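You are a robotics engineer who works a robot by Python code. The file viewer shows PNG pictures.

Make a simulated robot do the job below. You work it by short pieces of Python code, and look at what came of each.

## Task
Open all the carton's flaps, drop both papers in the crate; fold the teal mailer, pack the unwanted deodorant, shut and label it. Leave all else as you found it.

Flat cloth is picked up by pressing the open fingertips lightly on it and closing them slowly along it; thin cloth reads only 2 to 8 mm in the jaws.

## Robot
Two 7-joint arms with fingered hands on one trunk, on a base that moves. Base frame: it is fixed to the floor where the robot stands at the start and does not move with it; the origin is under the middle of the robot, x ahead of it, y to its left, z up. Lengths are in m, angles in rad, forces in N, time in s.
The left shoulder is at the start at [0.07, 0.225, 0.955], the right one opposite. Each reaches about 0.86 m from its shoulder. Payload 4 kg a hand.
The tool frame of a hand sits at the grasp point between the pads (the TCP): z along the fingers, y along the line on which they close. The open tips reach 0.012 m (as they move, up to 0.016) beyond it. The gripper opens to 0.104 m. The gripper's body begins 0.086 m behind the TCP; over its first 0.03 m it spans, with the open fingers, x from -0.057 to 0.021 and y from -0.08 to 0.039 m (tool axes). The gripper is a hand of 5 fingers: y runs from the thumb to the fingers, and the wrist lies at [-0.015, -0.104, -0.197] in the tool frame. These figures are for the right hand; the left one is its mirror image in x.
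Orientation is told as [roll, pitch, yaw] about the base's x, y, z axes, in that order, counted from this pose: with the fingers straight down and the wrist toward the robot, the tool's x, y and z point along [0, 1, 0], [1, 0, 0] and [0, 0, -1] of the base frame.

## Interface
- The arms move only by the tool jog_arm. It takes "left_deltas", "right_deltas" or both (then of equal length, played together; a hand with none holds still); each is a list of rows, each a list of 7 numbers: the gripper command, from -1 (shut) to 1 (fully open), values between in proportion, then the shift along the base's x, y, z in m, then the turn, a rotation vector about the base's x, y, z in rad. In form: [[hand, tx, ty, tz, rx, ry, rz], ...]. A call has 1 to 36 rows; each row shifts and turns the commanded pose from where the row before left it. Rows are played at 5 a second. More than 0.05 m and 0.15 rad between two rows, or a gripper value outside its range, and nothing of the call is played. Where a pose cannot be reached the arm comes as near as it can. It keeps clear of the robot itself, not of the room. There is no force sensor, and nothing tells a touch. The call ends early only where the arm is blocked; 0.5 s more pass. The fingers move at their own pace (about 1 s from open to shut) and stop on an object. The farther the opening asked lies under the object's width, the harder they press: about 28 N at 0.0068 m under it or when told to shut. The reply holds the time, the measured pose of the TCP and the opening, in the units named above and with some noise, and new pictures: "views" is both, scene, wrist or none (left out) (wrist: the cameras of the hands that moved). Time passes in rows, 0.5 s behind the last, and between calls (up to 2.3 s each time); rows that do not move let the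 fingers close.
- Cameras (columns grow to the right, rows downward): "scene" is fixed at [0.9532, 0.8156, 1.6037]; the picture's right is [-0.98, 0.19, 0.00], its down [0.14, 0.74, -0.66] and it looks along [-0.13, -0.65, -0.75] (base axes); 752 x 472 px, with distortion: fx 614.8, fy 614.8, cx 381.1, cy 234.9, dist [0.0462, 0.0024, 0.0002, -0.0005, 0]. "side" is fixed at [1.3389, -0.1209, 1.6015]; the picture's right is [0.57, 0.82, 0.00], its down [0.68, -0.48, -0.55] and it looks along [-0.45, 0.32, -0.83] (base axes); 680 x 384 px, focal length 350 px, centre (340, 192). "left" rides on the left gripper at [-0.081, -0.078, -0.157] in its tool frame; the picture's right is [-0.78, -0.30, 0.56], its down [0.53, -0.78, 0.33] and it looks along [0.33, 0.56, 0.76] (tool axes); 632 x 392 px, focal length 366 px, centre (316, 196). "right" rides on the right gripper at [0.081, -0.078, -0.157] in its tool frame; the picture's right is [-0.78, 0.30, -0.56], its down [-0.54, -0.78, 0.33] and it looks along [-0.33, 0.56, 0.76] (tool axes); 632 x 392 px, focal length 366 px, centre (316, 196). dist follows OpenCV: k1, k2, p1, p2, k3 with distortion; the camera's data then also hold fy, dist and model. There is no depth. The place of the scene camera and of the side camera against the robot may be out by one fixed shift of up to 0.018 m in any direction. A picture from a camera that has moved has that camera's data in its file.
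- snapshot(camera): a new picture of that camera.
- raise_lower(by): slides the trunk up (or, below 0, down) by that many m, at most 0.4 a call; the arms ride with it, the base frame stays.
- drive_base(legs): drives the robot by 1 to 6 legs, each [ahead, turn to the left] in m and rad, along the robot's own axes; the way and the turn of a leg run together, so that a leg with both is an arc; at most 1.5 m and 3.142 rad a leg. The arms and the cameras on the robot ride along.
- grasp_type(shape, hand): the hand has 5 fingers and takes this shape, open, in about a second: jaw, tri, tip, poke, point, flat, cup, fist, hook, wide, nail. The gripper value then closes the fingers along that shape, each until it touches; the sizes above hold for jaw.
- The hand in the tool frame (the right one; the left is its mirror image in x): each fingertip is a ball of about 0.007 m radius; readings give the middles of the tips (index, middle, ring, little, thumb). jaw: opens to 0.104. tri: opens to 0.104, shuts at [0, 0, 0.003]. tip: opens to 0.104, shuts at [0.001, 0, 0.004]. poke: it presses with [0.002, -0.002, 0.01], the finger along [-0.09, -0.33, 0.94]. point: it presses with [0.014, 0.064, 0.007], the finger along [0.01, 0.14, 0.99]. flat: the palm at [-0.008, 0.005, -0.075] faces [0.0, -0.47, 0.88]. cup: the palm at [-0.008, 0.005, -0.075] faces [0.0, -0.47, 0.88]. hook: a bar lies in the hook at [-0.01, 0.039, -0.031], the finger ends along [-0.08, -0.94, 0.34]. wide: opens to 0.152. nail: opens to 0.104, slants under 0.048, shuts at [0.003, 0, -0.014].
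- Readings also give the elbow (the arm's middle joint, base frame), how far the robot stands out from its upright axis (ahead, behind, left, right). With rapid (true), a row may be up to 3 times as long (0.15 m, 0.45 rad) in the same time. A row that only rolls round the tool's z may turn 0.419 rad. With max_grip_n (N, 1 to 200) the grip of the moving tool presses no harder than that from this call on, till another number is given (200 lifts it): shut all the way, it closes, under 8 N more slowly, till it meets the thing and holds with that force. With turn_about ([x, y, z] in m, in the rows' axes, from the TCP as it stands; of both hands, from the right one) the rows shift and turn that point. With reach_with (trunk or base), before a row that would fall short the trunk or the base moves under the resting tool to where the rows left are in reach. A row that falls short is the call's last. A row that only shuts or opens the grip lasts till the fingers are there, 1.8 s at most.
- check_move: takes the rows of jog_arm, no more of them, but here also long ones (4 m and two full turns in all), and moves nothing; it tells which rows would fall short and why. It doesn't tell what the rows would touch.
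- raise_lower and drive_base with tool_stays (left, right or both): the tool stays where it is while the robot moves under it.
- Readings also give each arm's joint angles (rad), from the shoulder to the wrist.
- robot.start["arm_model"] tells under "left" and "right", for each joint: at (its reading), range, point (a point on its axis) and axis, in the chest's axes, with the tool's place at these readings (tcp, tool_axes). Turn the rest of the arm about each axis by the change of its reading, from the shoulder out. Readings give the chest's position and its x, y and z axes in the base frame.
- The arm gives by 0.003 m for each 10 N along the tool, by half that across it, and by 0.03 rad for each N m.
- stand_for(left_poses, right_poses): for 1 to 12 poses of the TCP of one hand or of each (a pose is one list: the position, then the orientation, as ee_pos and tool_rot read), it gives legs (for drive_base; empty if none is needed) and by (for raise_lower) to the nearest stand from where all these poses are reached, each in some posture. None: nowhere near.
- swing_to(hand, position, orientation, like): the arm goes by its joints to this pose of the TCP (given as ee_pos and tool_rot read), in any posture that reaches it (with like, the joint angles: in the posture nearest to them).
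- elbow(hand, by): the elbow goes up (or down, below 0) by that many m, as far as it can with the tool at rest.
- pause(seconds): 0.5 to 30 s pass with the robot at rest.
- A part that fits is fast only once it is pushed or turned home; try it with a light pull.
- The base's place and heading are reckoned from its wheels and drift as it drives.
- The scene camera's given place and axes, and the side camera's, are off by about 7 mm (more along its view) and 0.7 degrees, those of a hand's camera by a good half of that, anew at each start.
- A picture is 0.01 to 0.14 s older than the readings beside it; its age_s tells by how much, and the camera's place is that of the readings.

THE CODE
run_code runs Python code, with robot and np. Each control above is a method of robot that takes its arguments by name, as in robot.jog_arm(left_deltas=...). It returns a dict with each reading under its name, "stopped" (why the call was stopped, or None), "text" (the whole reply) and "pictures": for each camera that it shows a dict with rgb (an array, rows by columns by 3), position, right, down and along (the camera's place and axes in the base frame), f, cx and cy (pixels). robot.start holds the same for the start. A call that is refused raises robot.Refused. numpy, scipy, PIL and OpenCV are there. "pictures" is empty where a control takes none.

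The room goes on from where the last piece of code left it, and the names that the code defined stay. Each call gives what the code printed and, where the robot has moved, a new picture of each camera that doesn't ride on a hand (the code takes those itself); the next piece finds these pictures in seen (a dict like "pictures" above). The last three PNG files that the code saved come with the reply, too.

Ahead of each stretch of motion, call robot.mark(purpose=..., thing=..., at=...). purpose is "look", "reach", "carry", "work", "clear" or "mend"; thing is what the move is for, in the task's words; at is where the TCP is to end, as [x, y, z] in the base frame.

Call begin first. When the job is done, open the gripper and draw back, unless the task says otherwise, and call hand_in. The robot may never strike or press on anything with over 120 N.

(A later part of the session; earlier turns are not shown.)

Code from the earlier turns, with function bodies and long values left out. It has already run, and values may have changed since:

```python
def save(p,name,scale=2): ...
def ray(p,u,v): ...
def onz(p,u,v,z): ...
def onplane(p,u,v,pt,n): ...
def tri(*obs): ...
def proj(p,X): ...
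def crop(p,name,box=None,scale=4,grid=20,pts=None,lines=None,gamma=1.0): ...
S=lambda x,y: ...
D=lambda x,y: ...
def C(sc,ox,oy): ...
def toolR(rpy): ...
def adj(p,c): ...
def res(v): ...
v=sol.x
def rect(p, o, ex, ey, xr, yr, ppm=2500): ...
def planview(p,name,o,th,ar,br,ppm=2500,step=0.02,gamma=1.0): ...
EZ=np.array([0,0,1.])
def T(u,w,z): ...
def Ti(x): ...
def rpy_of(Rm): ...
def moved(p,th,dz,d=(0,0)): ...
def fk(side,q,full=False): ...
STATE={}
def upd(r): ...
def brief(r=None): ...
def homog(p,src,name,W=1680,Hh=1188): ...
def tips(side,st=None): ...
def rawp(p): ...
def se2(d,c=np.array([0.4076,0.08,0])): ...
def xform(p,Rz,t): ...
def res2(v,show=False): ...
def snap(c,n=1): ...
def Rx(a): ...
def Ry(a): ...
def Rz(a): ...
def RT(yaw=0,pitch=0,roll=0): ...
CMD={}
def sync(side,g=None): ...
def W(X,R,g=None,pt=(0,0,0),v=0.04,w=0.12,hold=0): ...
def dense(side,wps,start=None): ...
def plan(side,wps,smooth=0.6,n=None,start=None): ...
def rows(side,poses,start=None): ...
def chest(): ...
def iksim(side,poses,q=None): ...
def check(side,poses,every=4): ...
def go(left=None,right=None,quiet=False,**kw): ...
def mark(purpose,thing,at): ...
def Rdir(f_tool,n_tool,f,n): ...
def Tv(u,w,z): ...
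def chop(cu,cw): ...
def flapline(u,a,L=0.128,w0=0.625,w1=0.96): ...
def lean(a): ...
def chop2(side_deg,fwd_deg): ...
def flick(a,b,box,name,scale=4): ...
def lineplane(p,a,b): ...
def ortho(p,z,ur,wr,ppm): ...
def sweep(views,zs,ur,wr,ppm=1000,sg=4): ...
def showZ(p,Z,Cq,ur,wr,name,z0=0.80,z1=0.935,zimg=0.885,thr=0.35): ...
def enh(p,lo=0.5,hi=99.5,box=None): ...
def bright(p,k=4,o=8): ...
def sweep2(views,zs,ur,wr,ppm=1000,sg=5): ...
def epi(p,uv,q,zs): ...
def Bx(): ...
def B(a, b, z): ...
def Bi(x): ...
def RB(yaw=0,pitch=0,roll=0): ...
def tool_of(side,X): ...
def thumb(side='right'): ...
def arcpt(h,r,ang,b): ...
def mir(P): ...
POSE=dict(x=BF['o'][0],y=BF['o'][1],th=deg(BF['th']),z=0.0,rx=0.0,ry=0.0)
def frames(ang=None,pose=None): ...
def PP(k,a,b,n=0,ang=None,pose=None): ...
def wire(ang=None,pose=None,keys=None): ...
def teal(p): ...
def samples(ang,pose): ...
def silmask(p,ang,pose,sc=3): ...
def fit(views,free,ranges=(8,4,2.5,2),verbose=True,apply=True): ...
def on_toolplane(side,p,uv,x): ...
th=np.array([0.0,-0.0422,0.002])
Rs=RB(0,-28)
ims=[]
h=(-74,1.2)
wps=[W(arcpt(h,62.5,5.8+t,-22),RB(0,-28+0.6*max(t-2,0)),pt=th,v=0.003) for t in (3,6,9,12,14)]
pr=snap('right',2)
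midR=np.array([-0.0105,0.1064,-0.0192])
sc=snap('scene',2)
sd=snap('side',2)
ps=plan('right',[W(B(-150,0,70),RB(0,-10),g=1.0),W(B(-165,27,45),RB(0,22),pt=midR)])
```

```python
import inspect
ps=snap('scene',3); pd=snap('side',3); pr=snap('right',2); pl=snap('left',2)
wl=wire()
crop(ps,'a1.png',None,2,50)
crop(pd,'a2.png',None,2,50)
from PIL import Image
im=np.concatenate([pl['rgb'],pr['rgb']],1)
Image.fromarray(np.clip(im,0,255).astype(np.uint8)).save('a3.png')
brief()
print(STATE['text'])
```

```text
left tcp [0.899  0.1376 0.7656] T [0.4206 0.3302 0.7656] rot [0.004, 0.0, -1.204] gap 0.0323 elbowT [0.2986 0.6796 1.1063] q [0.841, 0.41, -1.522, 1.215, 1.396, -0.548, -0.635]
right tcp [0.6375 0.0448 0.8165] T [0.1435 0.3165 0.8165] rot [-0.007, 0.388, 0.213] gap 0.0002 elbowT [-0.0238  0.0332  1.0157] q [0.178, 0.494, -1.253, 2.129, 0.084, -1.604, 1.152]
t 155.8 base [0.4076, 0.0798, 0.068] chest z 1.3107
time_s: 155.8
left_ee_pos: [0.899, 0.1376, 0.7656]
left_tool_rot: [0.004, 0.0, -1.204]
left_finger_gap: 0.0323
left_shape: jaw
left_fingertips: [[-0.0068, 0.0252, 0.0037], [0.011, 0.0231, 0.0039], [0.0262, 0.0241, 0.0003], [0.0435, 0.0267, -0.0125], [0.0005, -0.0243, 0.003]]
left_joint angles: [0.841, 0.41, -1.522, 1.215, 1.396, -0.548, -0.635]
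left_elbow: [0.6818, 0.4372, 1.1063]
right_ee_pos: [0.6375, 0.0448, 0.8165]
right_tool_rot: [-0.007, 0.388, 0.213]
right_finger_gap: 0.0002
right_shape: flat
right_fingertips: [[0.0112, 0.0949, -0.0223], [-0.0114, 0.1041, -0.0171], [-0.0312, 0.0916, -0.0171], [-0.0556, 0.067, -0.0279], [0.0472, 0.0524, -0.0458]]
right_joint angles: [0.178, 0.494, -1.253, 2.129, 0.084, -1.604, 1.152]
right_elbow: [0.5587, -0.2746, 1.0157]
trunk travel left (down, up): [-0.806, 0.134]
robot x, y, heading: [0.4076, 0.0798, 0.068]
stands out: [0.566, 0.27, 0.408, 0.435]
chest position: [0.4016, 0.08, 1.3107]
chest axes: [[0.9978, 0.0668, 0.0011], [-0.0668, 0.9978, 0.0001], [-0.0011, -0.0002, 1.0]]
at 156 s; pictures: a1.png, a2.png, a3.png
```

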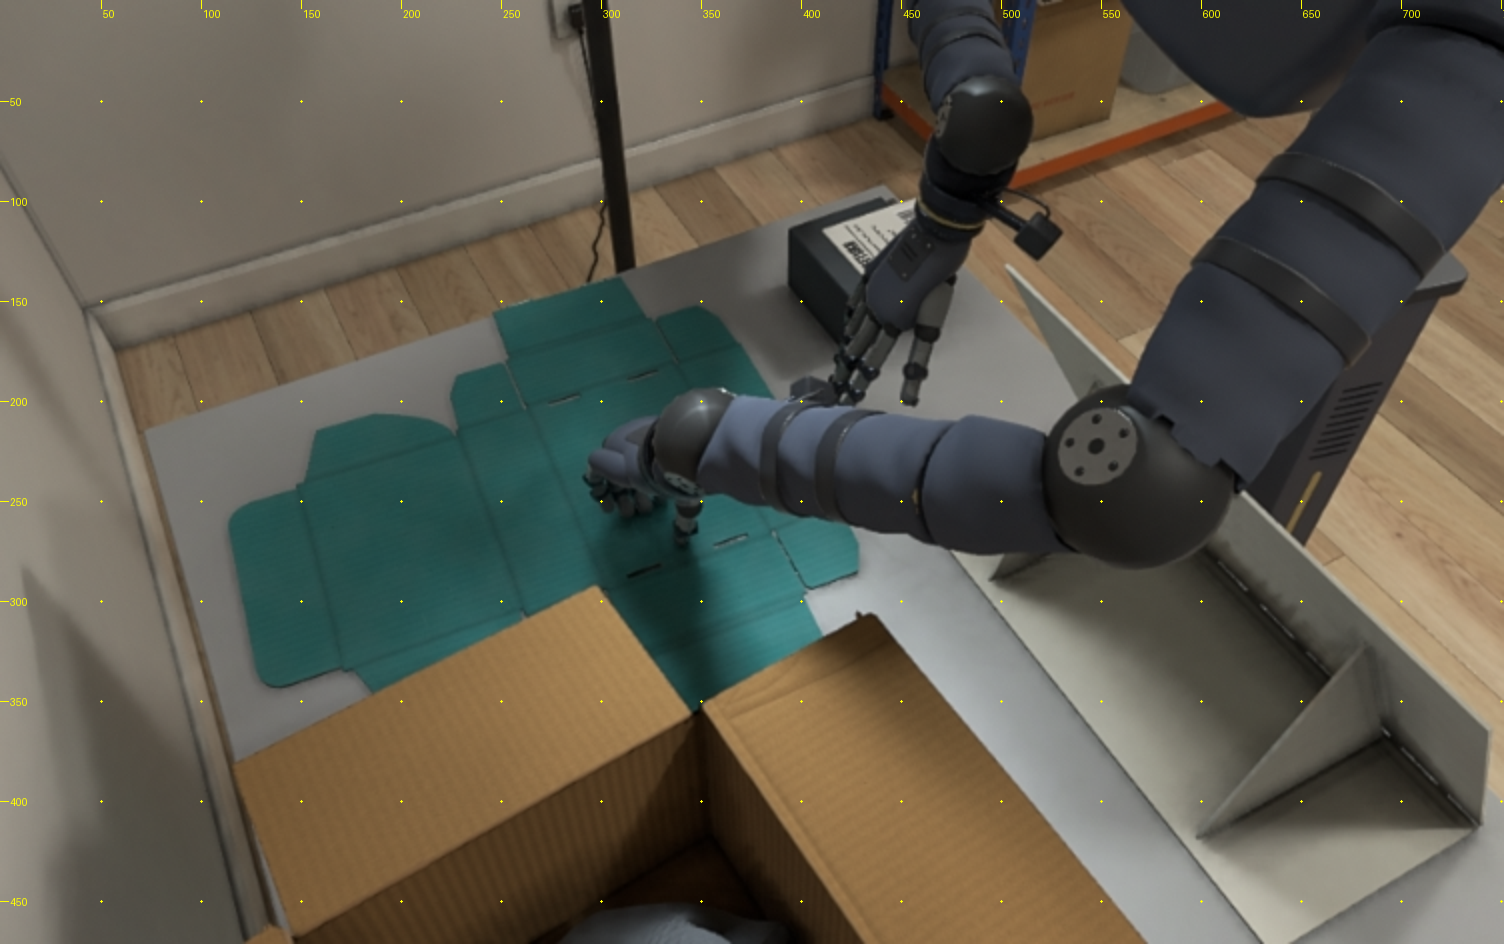

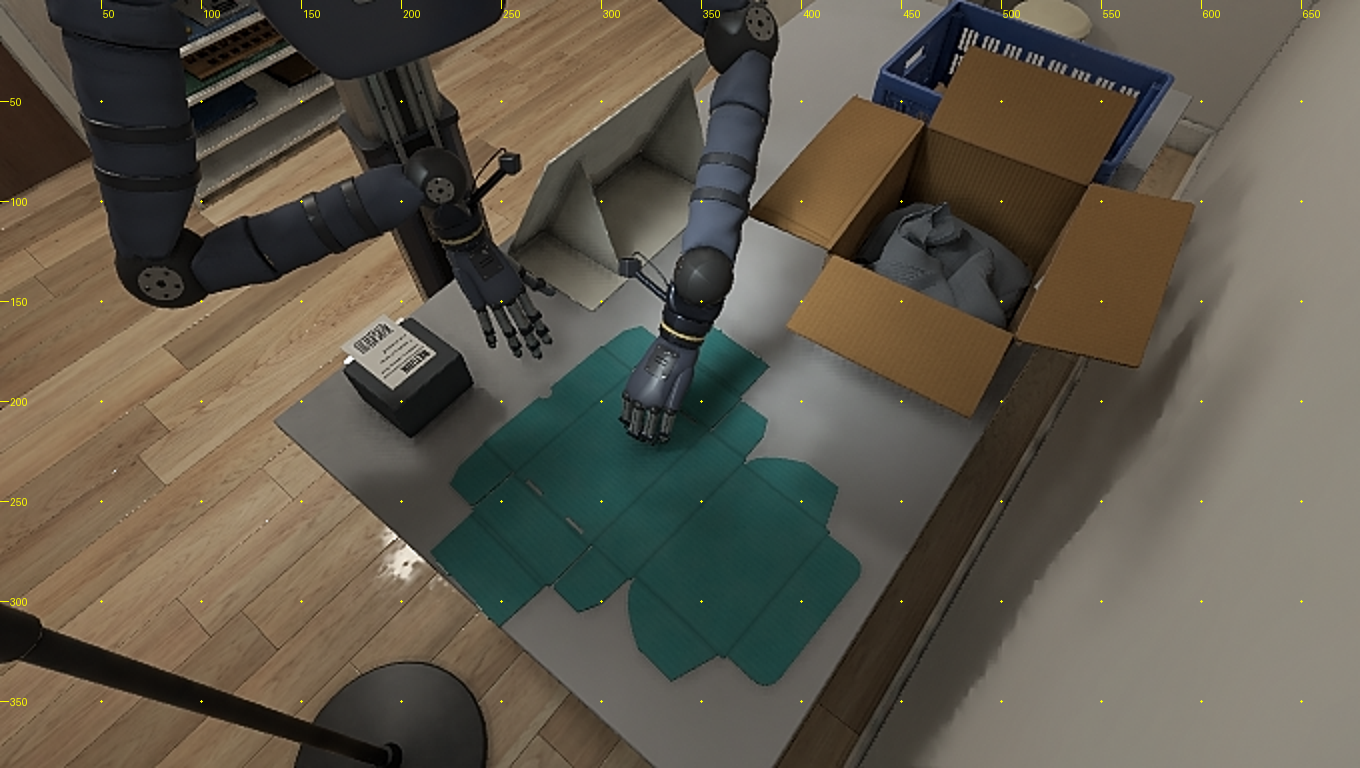

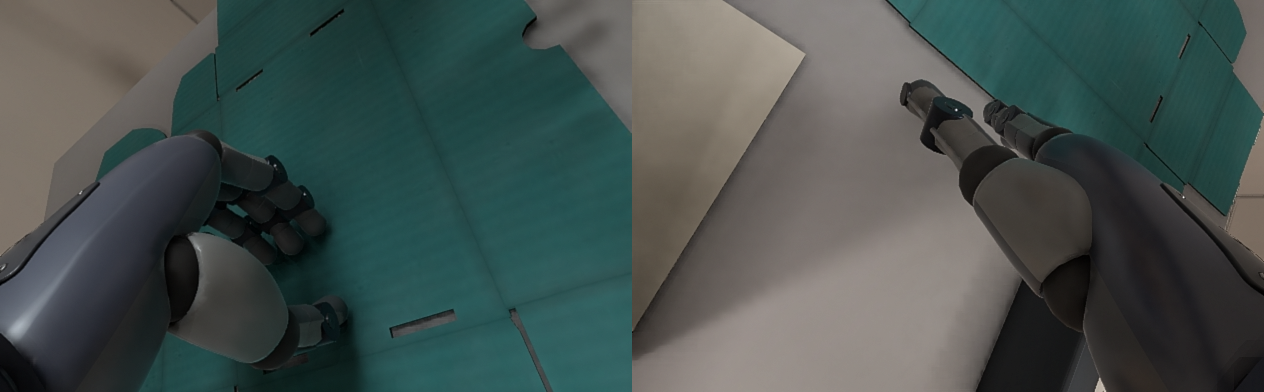

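```python
print(midR)
sync('right',1.0)
wps=[W(B(-157,25,14),RB(0,30),pt=midR,v=0.02),W(B(-153,25,7.0),RB(0,32),pt=midR,v=0.008),W(B(-143.5,25,6.5),RB(0,32),pt=midR,v=0.004)]
P=plan('right',wps,smooth=0.3)
print(len(P)); check('right',P,3)
mark('reach','teal mailer front wall',P[-1][0])
r=go(right=P)
print('tips B',np.round([Bi(t) for t in tips('right')],1))
print(STATE['right_fingertips'])
pr=snap('right',2); pl=snap('left',2); pd=snap('side',3)
u,v=proj(pr,tips('right')[1]); crop(pr,'a1.png',(int(u)-80,int(v)-60,int(u)+80,int(v)+60),6,20,gamma=0.7)
crop(pl,'a2.png',None,2,50,gamma=0.7)
```

```text
[-0.0105  0.1064 -0.0192]
7
0 tcp [0.146 0.316 0.813] elbow [-0.024  0.034  1.018] wrist [0.129 0.304 1.036] q [ 0.19  0.49 -1.24  2.11  0.13 -1.6   1.14] err 0.0000
3 tcp [0.163 0.314 0.797] elbow [-0.001  0.043  1.016] wrist [0.177 0.298 1.02 ] q [ 0.25  0.44 -1.17  1.96  0.32 -1.6   1.05] err 0.0000
6 tcp [0.171 0.313 0.797] elbow [0.004 0.045 1.016] wrist [0.186 0.297 1.019] q [ 0.26  0.43 -1.16  1.94  0.34 -1.6   1.04] err 0.0000
7 rows; every row is in reach
right fingertips at the last pose, as now bent (base frame): [[0.753, 0.083, 0.766], [0.762, 0.062, 0.756], [0.756, 0.04, 0.762], [0.747, 0.012, 0.785], [0.723, 0.112, 0.807]]
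right at T [0.1716 0.3139 0.7963] err mm [ 0.6  0.7 -0.3] rot err [-0.001 -0.008  0.003] gap 0.0002 elbow [0.004 0.05  1.013] q [0.257, 0.426, -1.164, 1.941, 0.323, -1.597, 1.038]
t 157.7 chest z 1.3105
tips B [[-148.3   48.1   18.3]
 [-145.5   24.8    6.4]
 [-147.8    3.    15.7]
 [-159.2  -18.8   37.5]
 [-170.    75.6   56.8]]
[[0.0119, 0.0955, -0.0258], [-0.0114, 0.1041, -0.0171], [-0.0332, 0.0972, -0.0237], [-0.055, 0.0761, -0.0363], [0.0394, 0.0569, -0.0474]]
Traceback (most recent call last):
  File "code76", line 11, in <module>
    u,v=proj(pr,tips('right')[1]); crop(pr,'a1.png',(int(u)-80,int(v)-60,int(u)+80,int(v)+60),6,20,gamma=0.7)
    ^^^
ValueError: not enough values to unpack (expected 2, got 1)
at 158 s; pictures: scene, side
```

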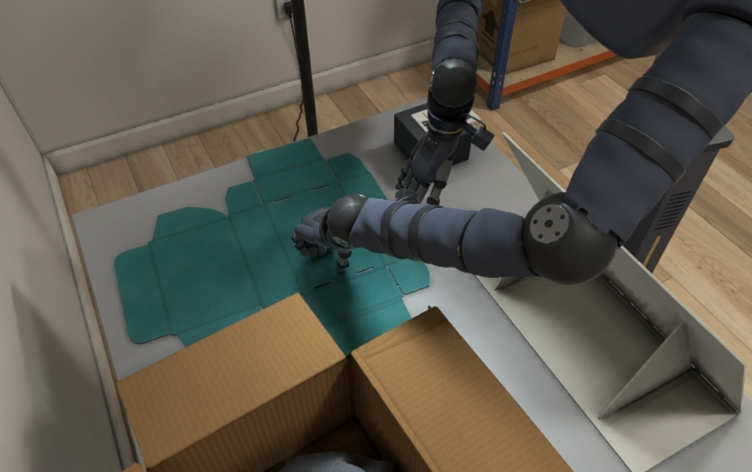

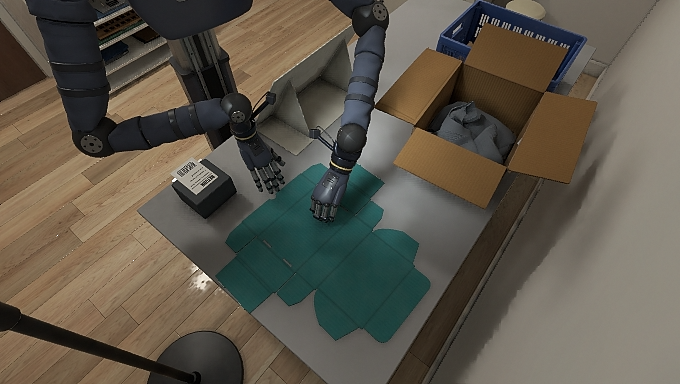

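```python
def cropat(p,X,name,hw=80,hh=60,scale=6,gamma=0.7,**k):
    u,v=proj(p,X)[0]; return crop(p,name,(int(u)-hw,int(v)-hh,int(u)+hw,int(v)+hh),scale,20,gamma=gamma,**k)
tm=tips('right')[1]
cropat(pr,tm,'a1.png',pts=[tm,B(-142,25,2.4),B(-142,50,2.4),B(-142,75,2.4)])
crop(pl,'a2.png',None,2,50,gamma=0.7)
cropat(pd,tm,'a3.png',40,30,14,pts=[tm])
```

```text
at 158 s; pictures: a1.png, a2.png, a3.png
```

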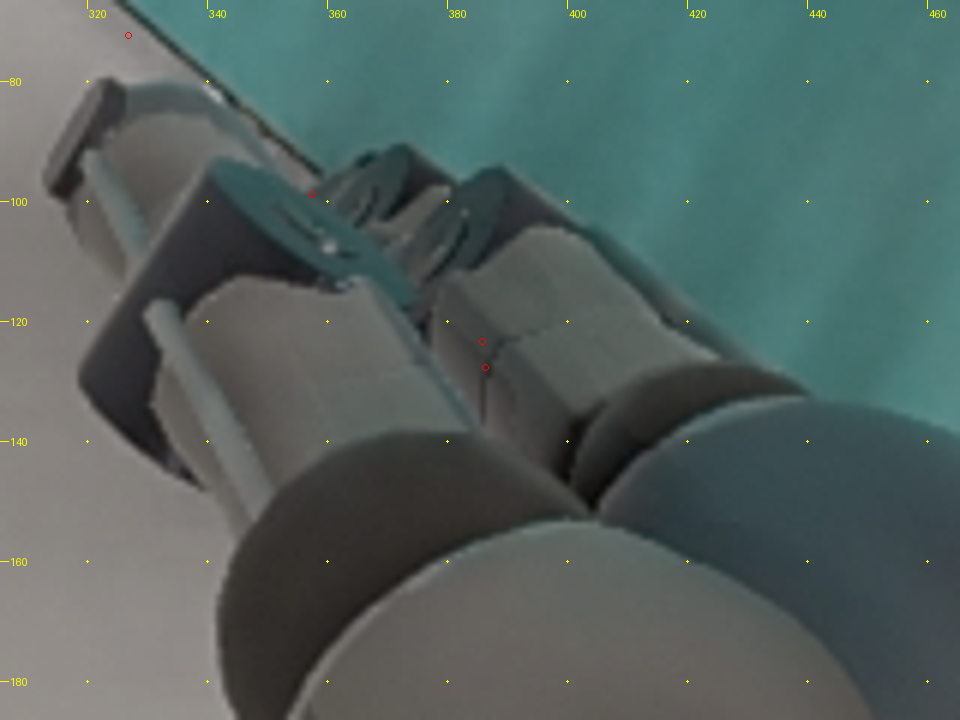

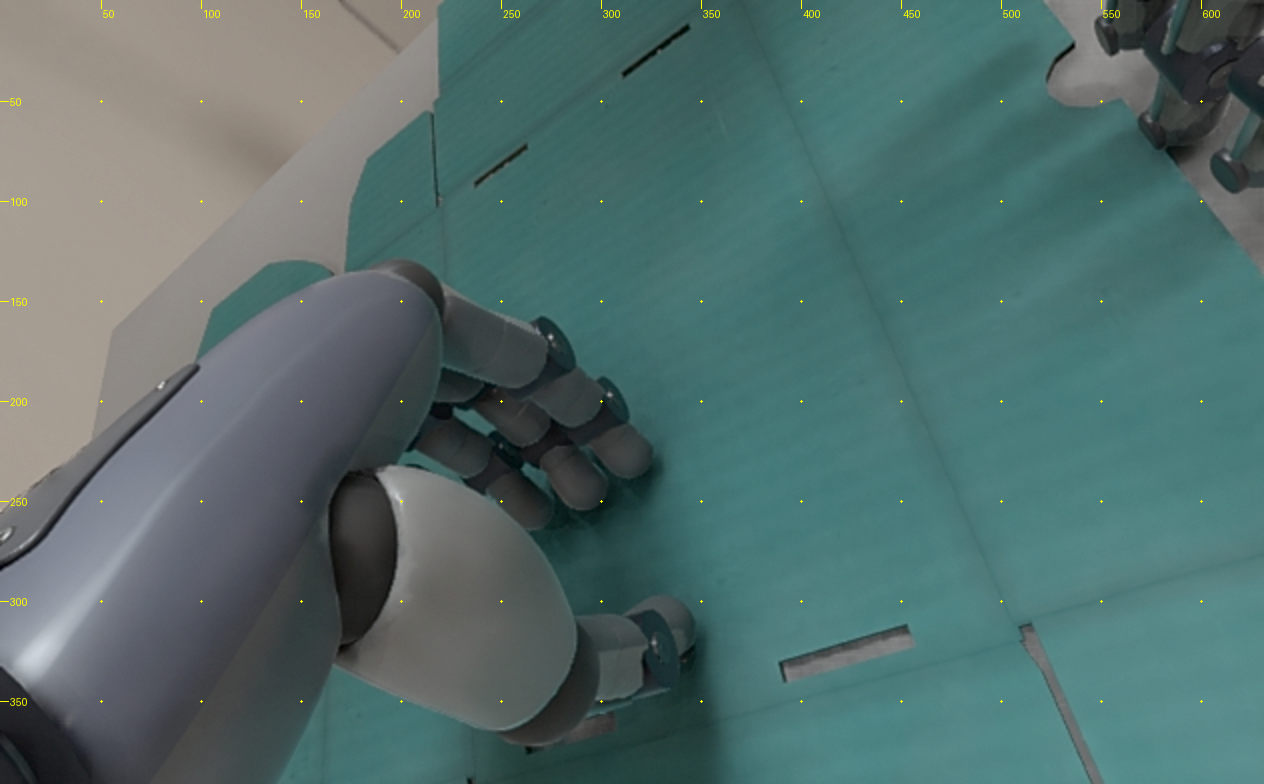

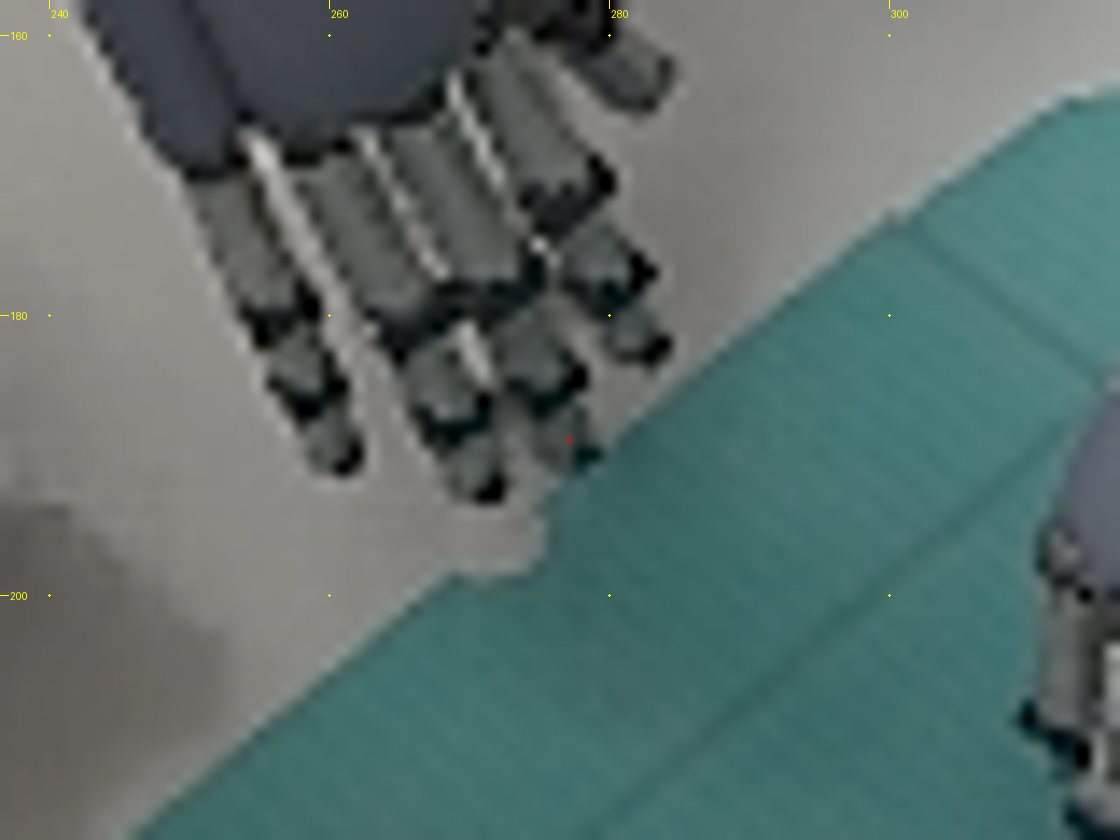

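```python
pl=snap('left',6)
tp=tips('right')
crop(pl,'a1.png',(520,0,632,110),9,20,gamma=0.6,pts=[tp[0],tp[1],tp[2],B(-142,25,2.4),B(-142,50,2.4),B(-142,11,2.4)])
```

```text
at 158 s; pictures: a1.png
```

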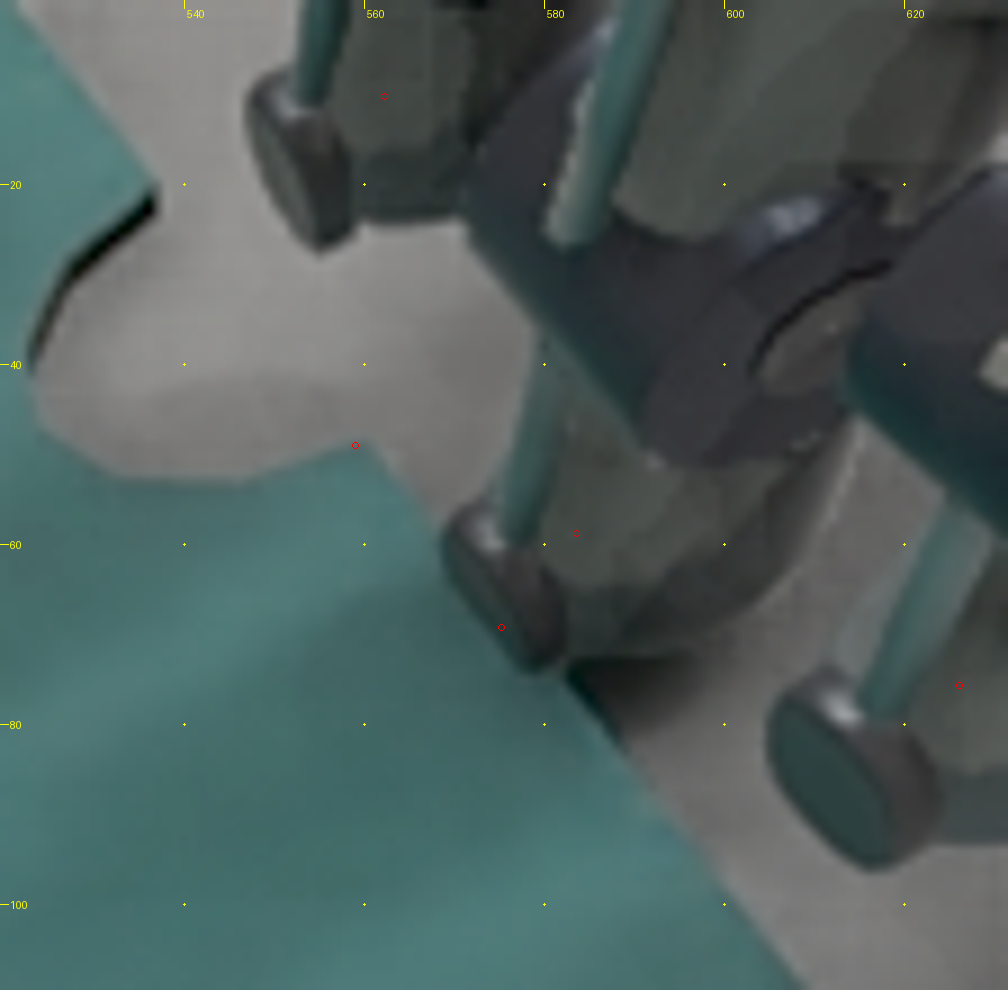

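```python
wps=[W(B(-142.0,25,6.0),RB(0,26),pt=midR,v=0.01,w=0.07),W(B(-141.5,25,6.5),RB(0,5),pt=midR,v=0.01,w=0.07),W(B(-141,25,7.5),RB(0,-12),pt=midR,v=0.01,w=0.07)]
P=plan('right',wps,smooth=0.3)
print(len(P)); check('right',P,4)
mark('work','teal mailer front wall',P[-1][0])
r=go(right=P)
print('tips B',np.round([Bi(t) for t in tips('right')],1))
print(STATE['right_fingertips'])
pr=snap('right',2); pl=snap('left',4); pd=snap('side',3)
tp=tips('right')
crop(pl,'a1.png',(400,0,632,200),4,20,gamma=0.6,pts=[tp[0],tp[1],tp[2],B(-142,25,2.4),B(-142,50,2.4),B(-142,11,2.4),B(-142,-11,2.4),B(-142,-30,2.4)])
crop(pr,'a2.png',None,2,50,gamma=0.7,lines=wire())
```

```text
13
0 tcp [0.17  0.313 0.794] elbow [-0.     0.044  1.015] wrist [0.18  0.298 1.017] q [ 0.25  0.44 -1.17  1.95  0.3  -1.58  1.05] err 0.0001
4 tcp [0.165 0.314 0.766] elbow [-0.038  0.035  1.015] wrist [0.117 0.302 0.984] q [ 0.14  0.5  -1.27  1.97 -0.06 -1.38  1.18] err 0.0000
8 tcp [0.167 0.314 0.739] elbow [-0.07   0.036  1.014] wrist [0.064 0.306 0.937] q [ 0.04  0.52 -1.35  1.88 -0.48 -1.2   1.37] err 0.0000
12 tcp [0.174 0.313 0.717] elbow [-0.087  0.048  1.01 ] wrist [0.03  0.308 0.888] q [-0.02  0.49 -1.38  1.72 -0.85 -1.09  1.62] err 0.0000
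13 rows; every row is in reach
right fingertips at the last pose, as now bent (base frame): [[0.751, 0.083, 0.761], [0.765, 0.063, 0.755], [0.762, 0.039, 0.76], [0.745, 0.013, 0.768], [0.703, 0.101, 0.774]]
right at T [0.1754 0.3154 0.7164] err mm [ 1.1  2.6 -0.2] rot err [0.001 0.001 0.004] gap 0.0002 elbow [-0.086  0.049  1.012] q [-0.023, 0.485, -1.381, 1.707, -0.859, -1.089, 1.62]
t 160.8 chest z 1.3117
tips B [[-151.5   50.    11.5]
 [-139.3   27.3    7.6]
 [-149.2    4.9    9.7]
 [-172.3  -17.    17.6]
 [-194.4   78.2   23.9]]
[[0.0119, 0.0955, -0.0258], [-0.0108, 0.1065, -0.0195], [-0.0332, 0.0972, -0.0237], [-0.055, 0.0761, -0.0363], [0.0403, 0.0562, -0.0468]]
at 161 s; pictures: scene, side, a1.png, a2.png
```

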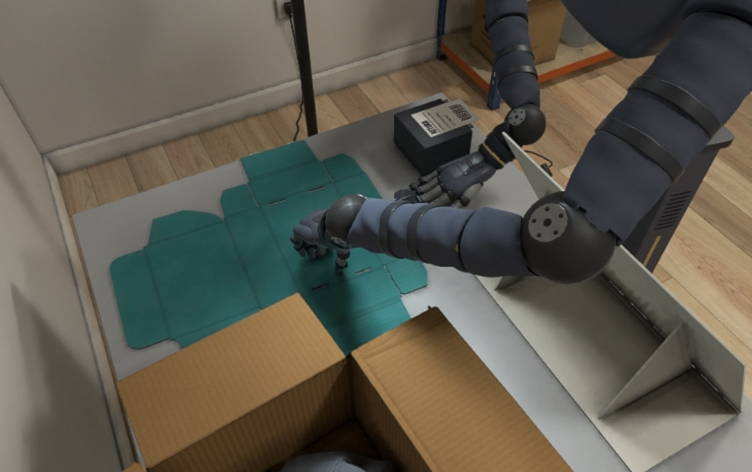

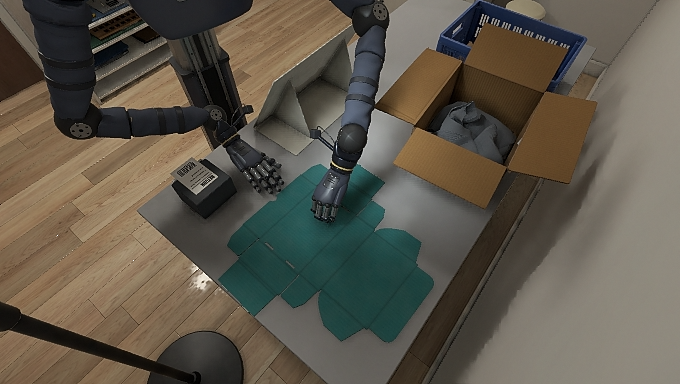

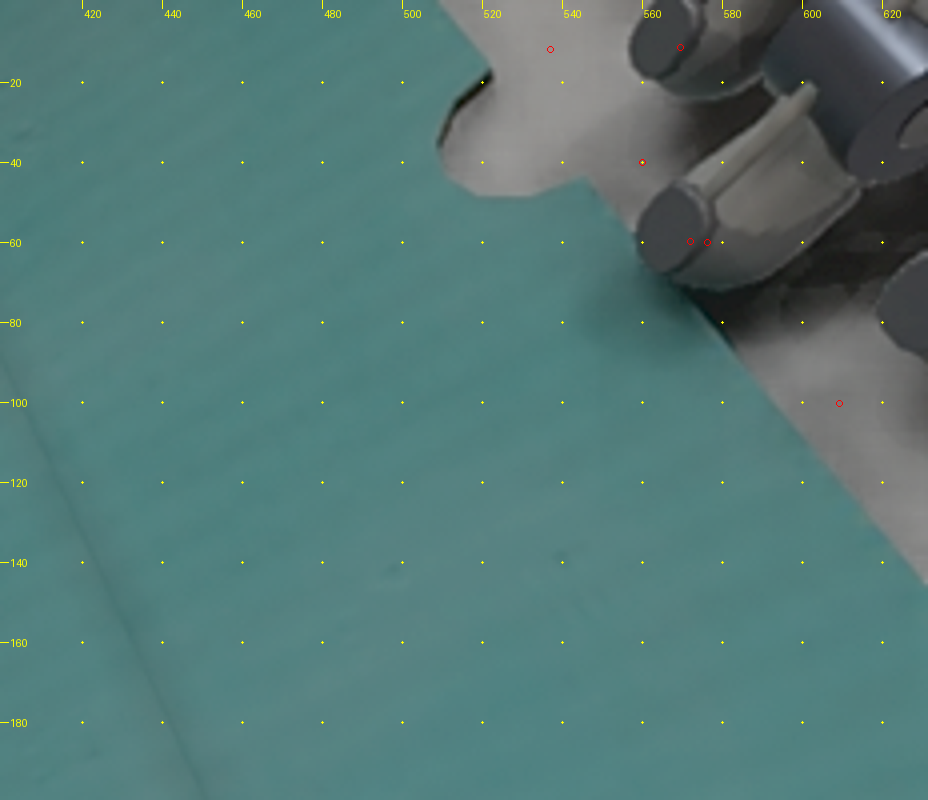

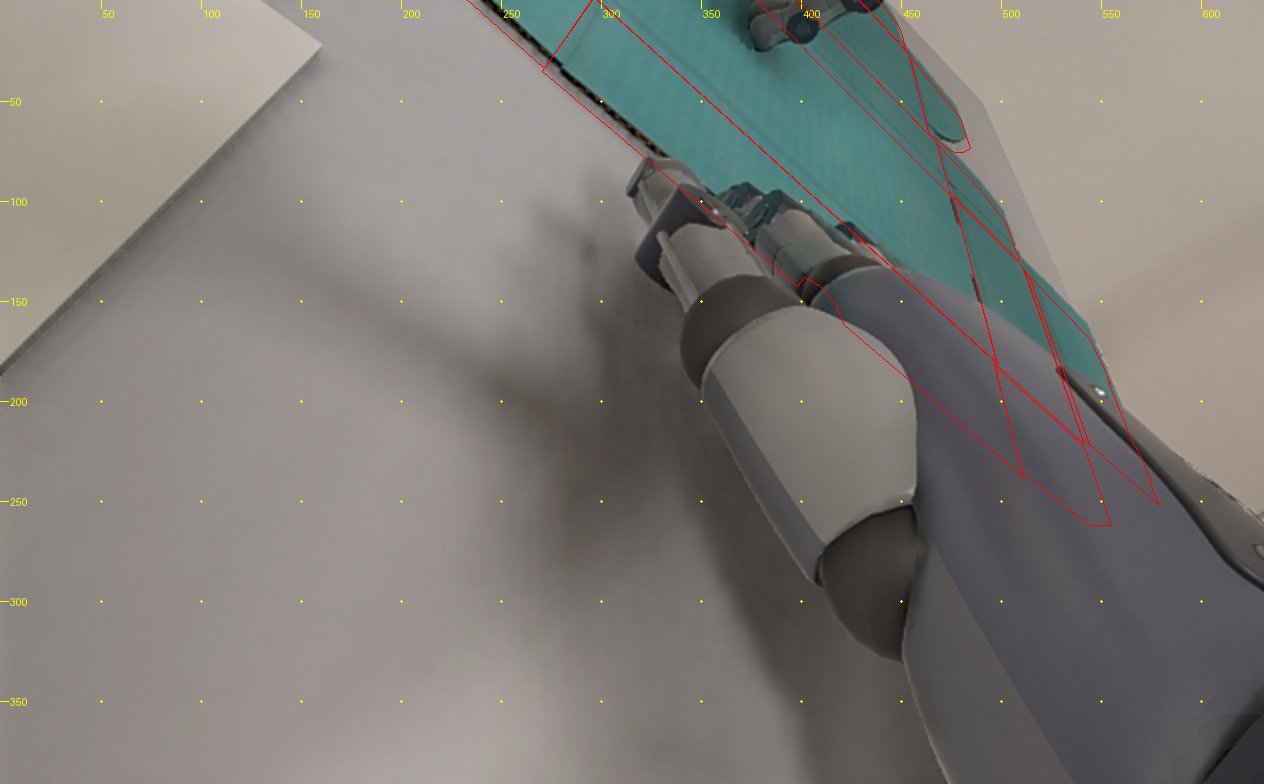

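```python
brief()
print(STATE['left_fingertips'])
ps=snap('scene',3); pd=snap('side',3)
old=dict(POSE)
fit([ps,pd],['x','y','th'])
print(old,POSE)
crop(ps,'a1.png',(90,120,450,370),4,50,lines=wire())
crop(pl,'a2.png',None,2,50,gamma=0.7,lines=wire())
print('tips B R',np.round([Bi(t) for t in tips('right')],1));print('tips B L',np.round([Bi(t) for t in tips('left')],1))
```

```text
left tcp [0.9026 0.1393 0.7659] T [0.4245 0.3308 0.7659] rot [0.01, 0.002, -1.204] gap 0.0305 elbowT [0.3008 0.6795 1.1033] q [0.841, 0.408, -1.522, 1.208, 1.4, -0.546, -0.642]
right tcp [0.6684 0.0529 0.7164] T [0.1754 0.3154 0.7164] rot [0.001, -0.209, 0.224] gap 0.0002 elbowT [-0.0856  0.0493  1.012 ] q [-0.023, 0.485, -1.381, 1.707, -0.859, -1.089, 1.62]
t 160.8 base [0.4076, 0.0798, 0.068] chest z 1.3117
[[-0.0063, 0.0221, 0.0036], [0.011, 0.0231, 0.0039], [0.0262, 0.0241, 0.0003], [0.0435, 0.0267, -0.0125], [0.0005, -0.0228, 0.003]]
n {'F': 49, 'K': 1, 'FL': 32, 'FR': 36, 'KR': 36, 'R1': 1, 'L3': 36, 'R3': 80, 'lid': 10, 'DL': 34, 'DR': 60, 'tuck': 86, 'KL': 18} med res 0.22
{'x': 0.9167, 'y': 0.0702, 'th': 14.0} centre T [0.4182 0.2606 0.    ]
{'x': np.float64(0.9103493983384888), 'y': np.float64(0.06831884868634448), 'th': np.float64(12.608339035555957), 'z': 0.0, 'rx': 0.0, 'ry': 0.0} {'x': np.float64(0.9167038186660641), 'y': np.float64(0.0701598878194306), 'th': np.float64(14.045259369913936), 'z': 0.0, 'rx': 0.0, 'ry': 0.0}
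tips B R [[-156.8   53.5   11.5]
 [-145.2   30.6    7.6]
 [-155.6    8.4    9.7]
 [-179.3  -12.9   17.6]
 [-199.    82.8   23.9]]
tips B L [[-0.4 47.8 12.2]
 [16.9 48.9 12.1]
 [32.  49.8 15.8]
 [49.4 49.2 28.8]
 [ 0.9 93.2 13. ]]
at 161 s; pictures: a1.png, a2.png
```

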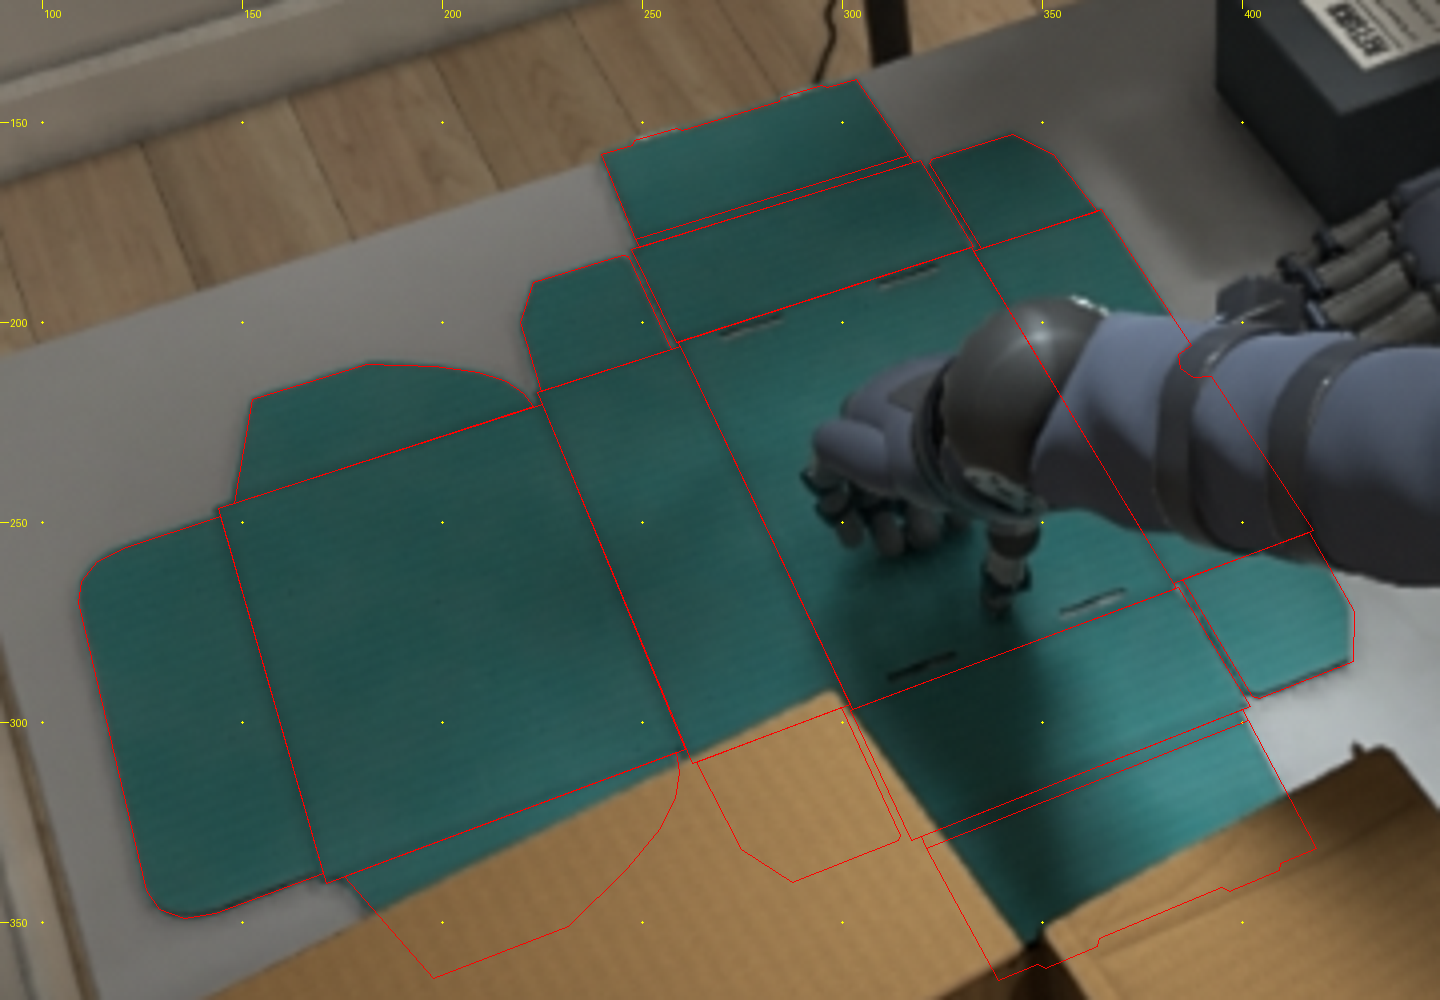

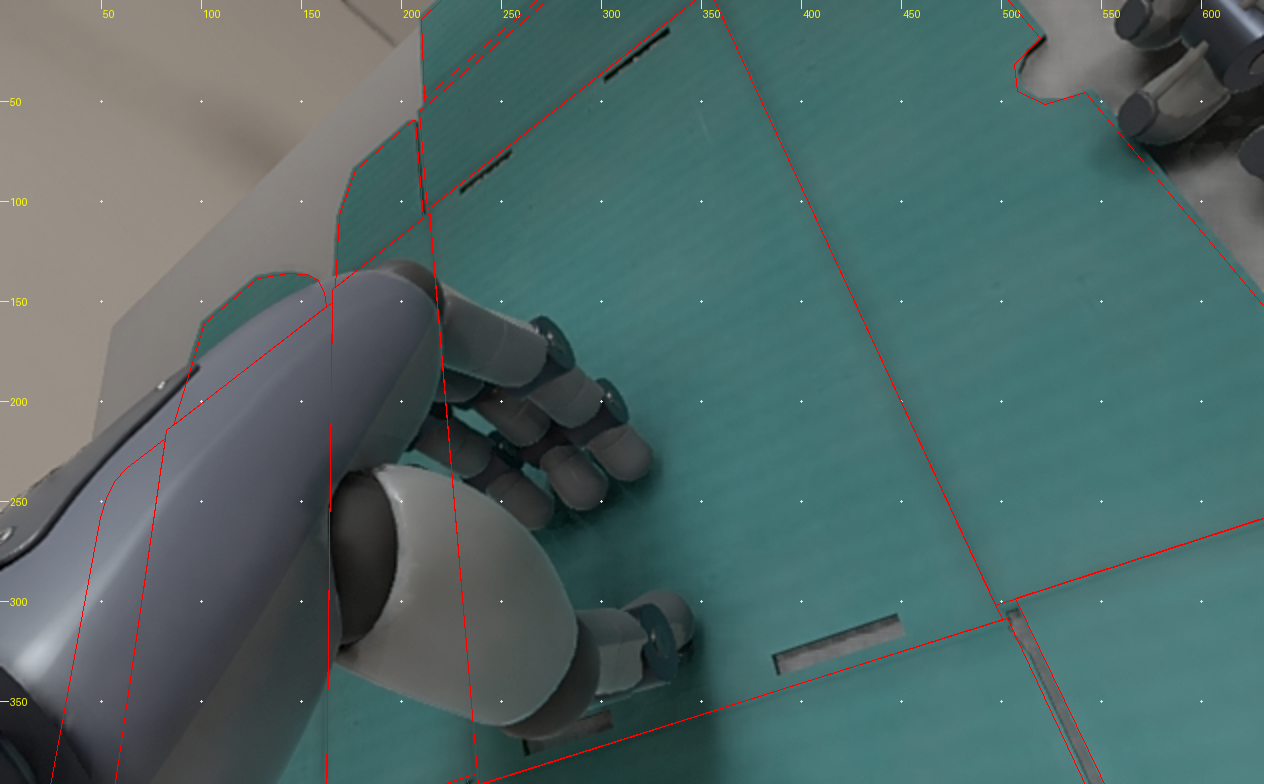

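```python
pr=snap('right',6)
crop(pr,'a1.png',(220,0,380,110),8,20,gamma=0.6)
crop(pr,'a2.png',(220,0,380,110),8,20,gamma=0.6,lines=wire())
crop(pl,'a3.png',(520,0,632,110),9,20,gamma=0.6)
print(np.round(Bi(pr['position']),1),np.round(Bi(pl['position']),1))
```

```text
[-346.2  121.9  101.1] [-94.  138.4 170.6]
at 161 s; pictures: a1.png, a2.png, a3.png
```

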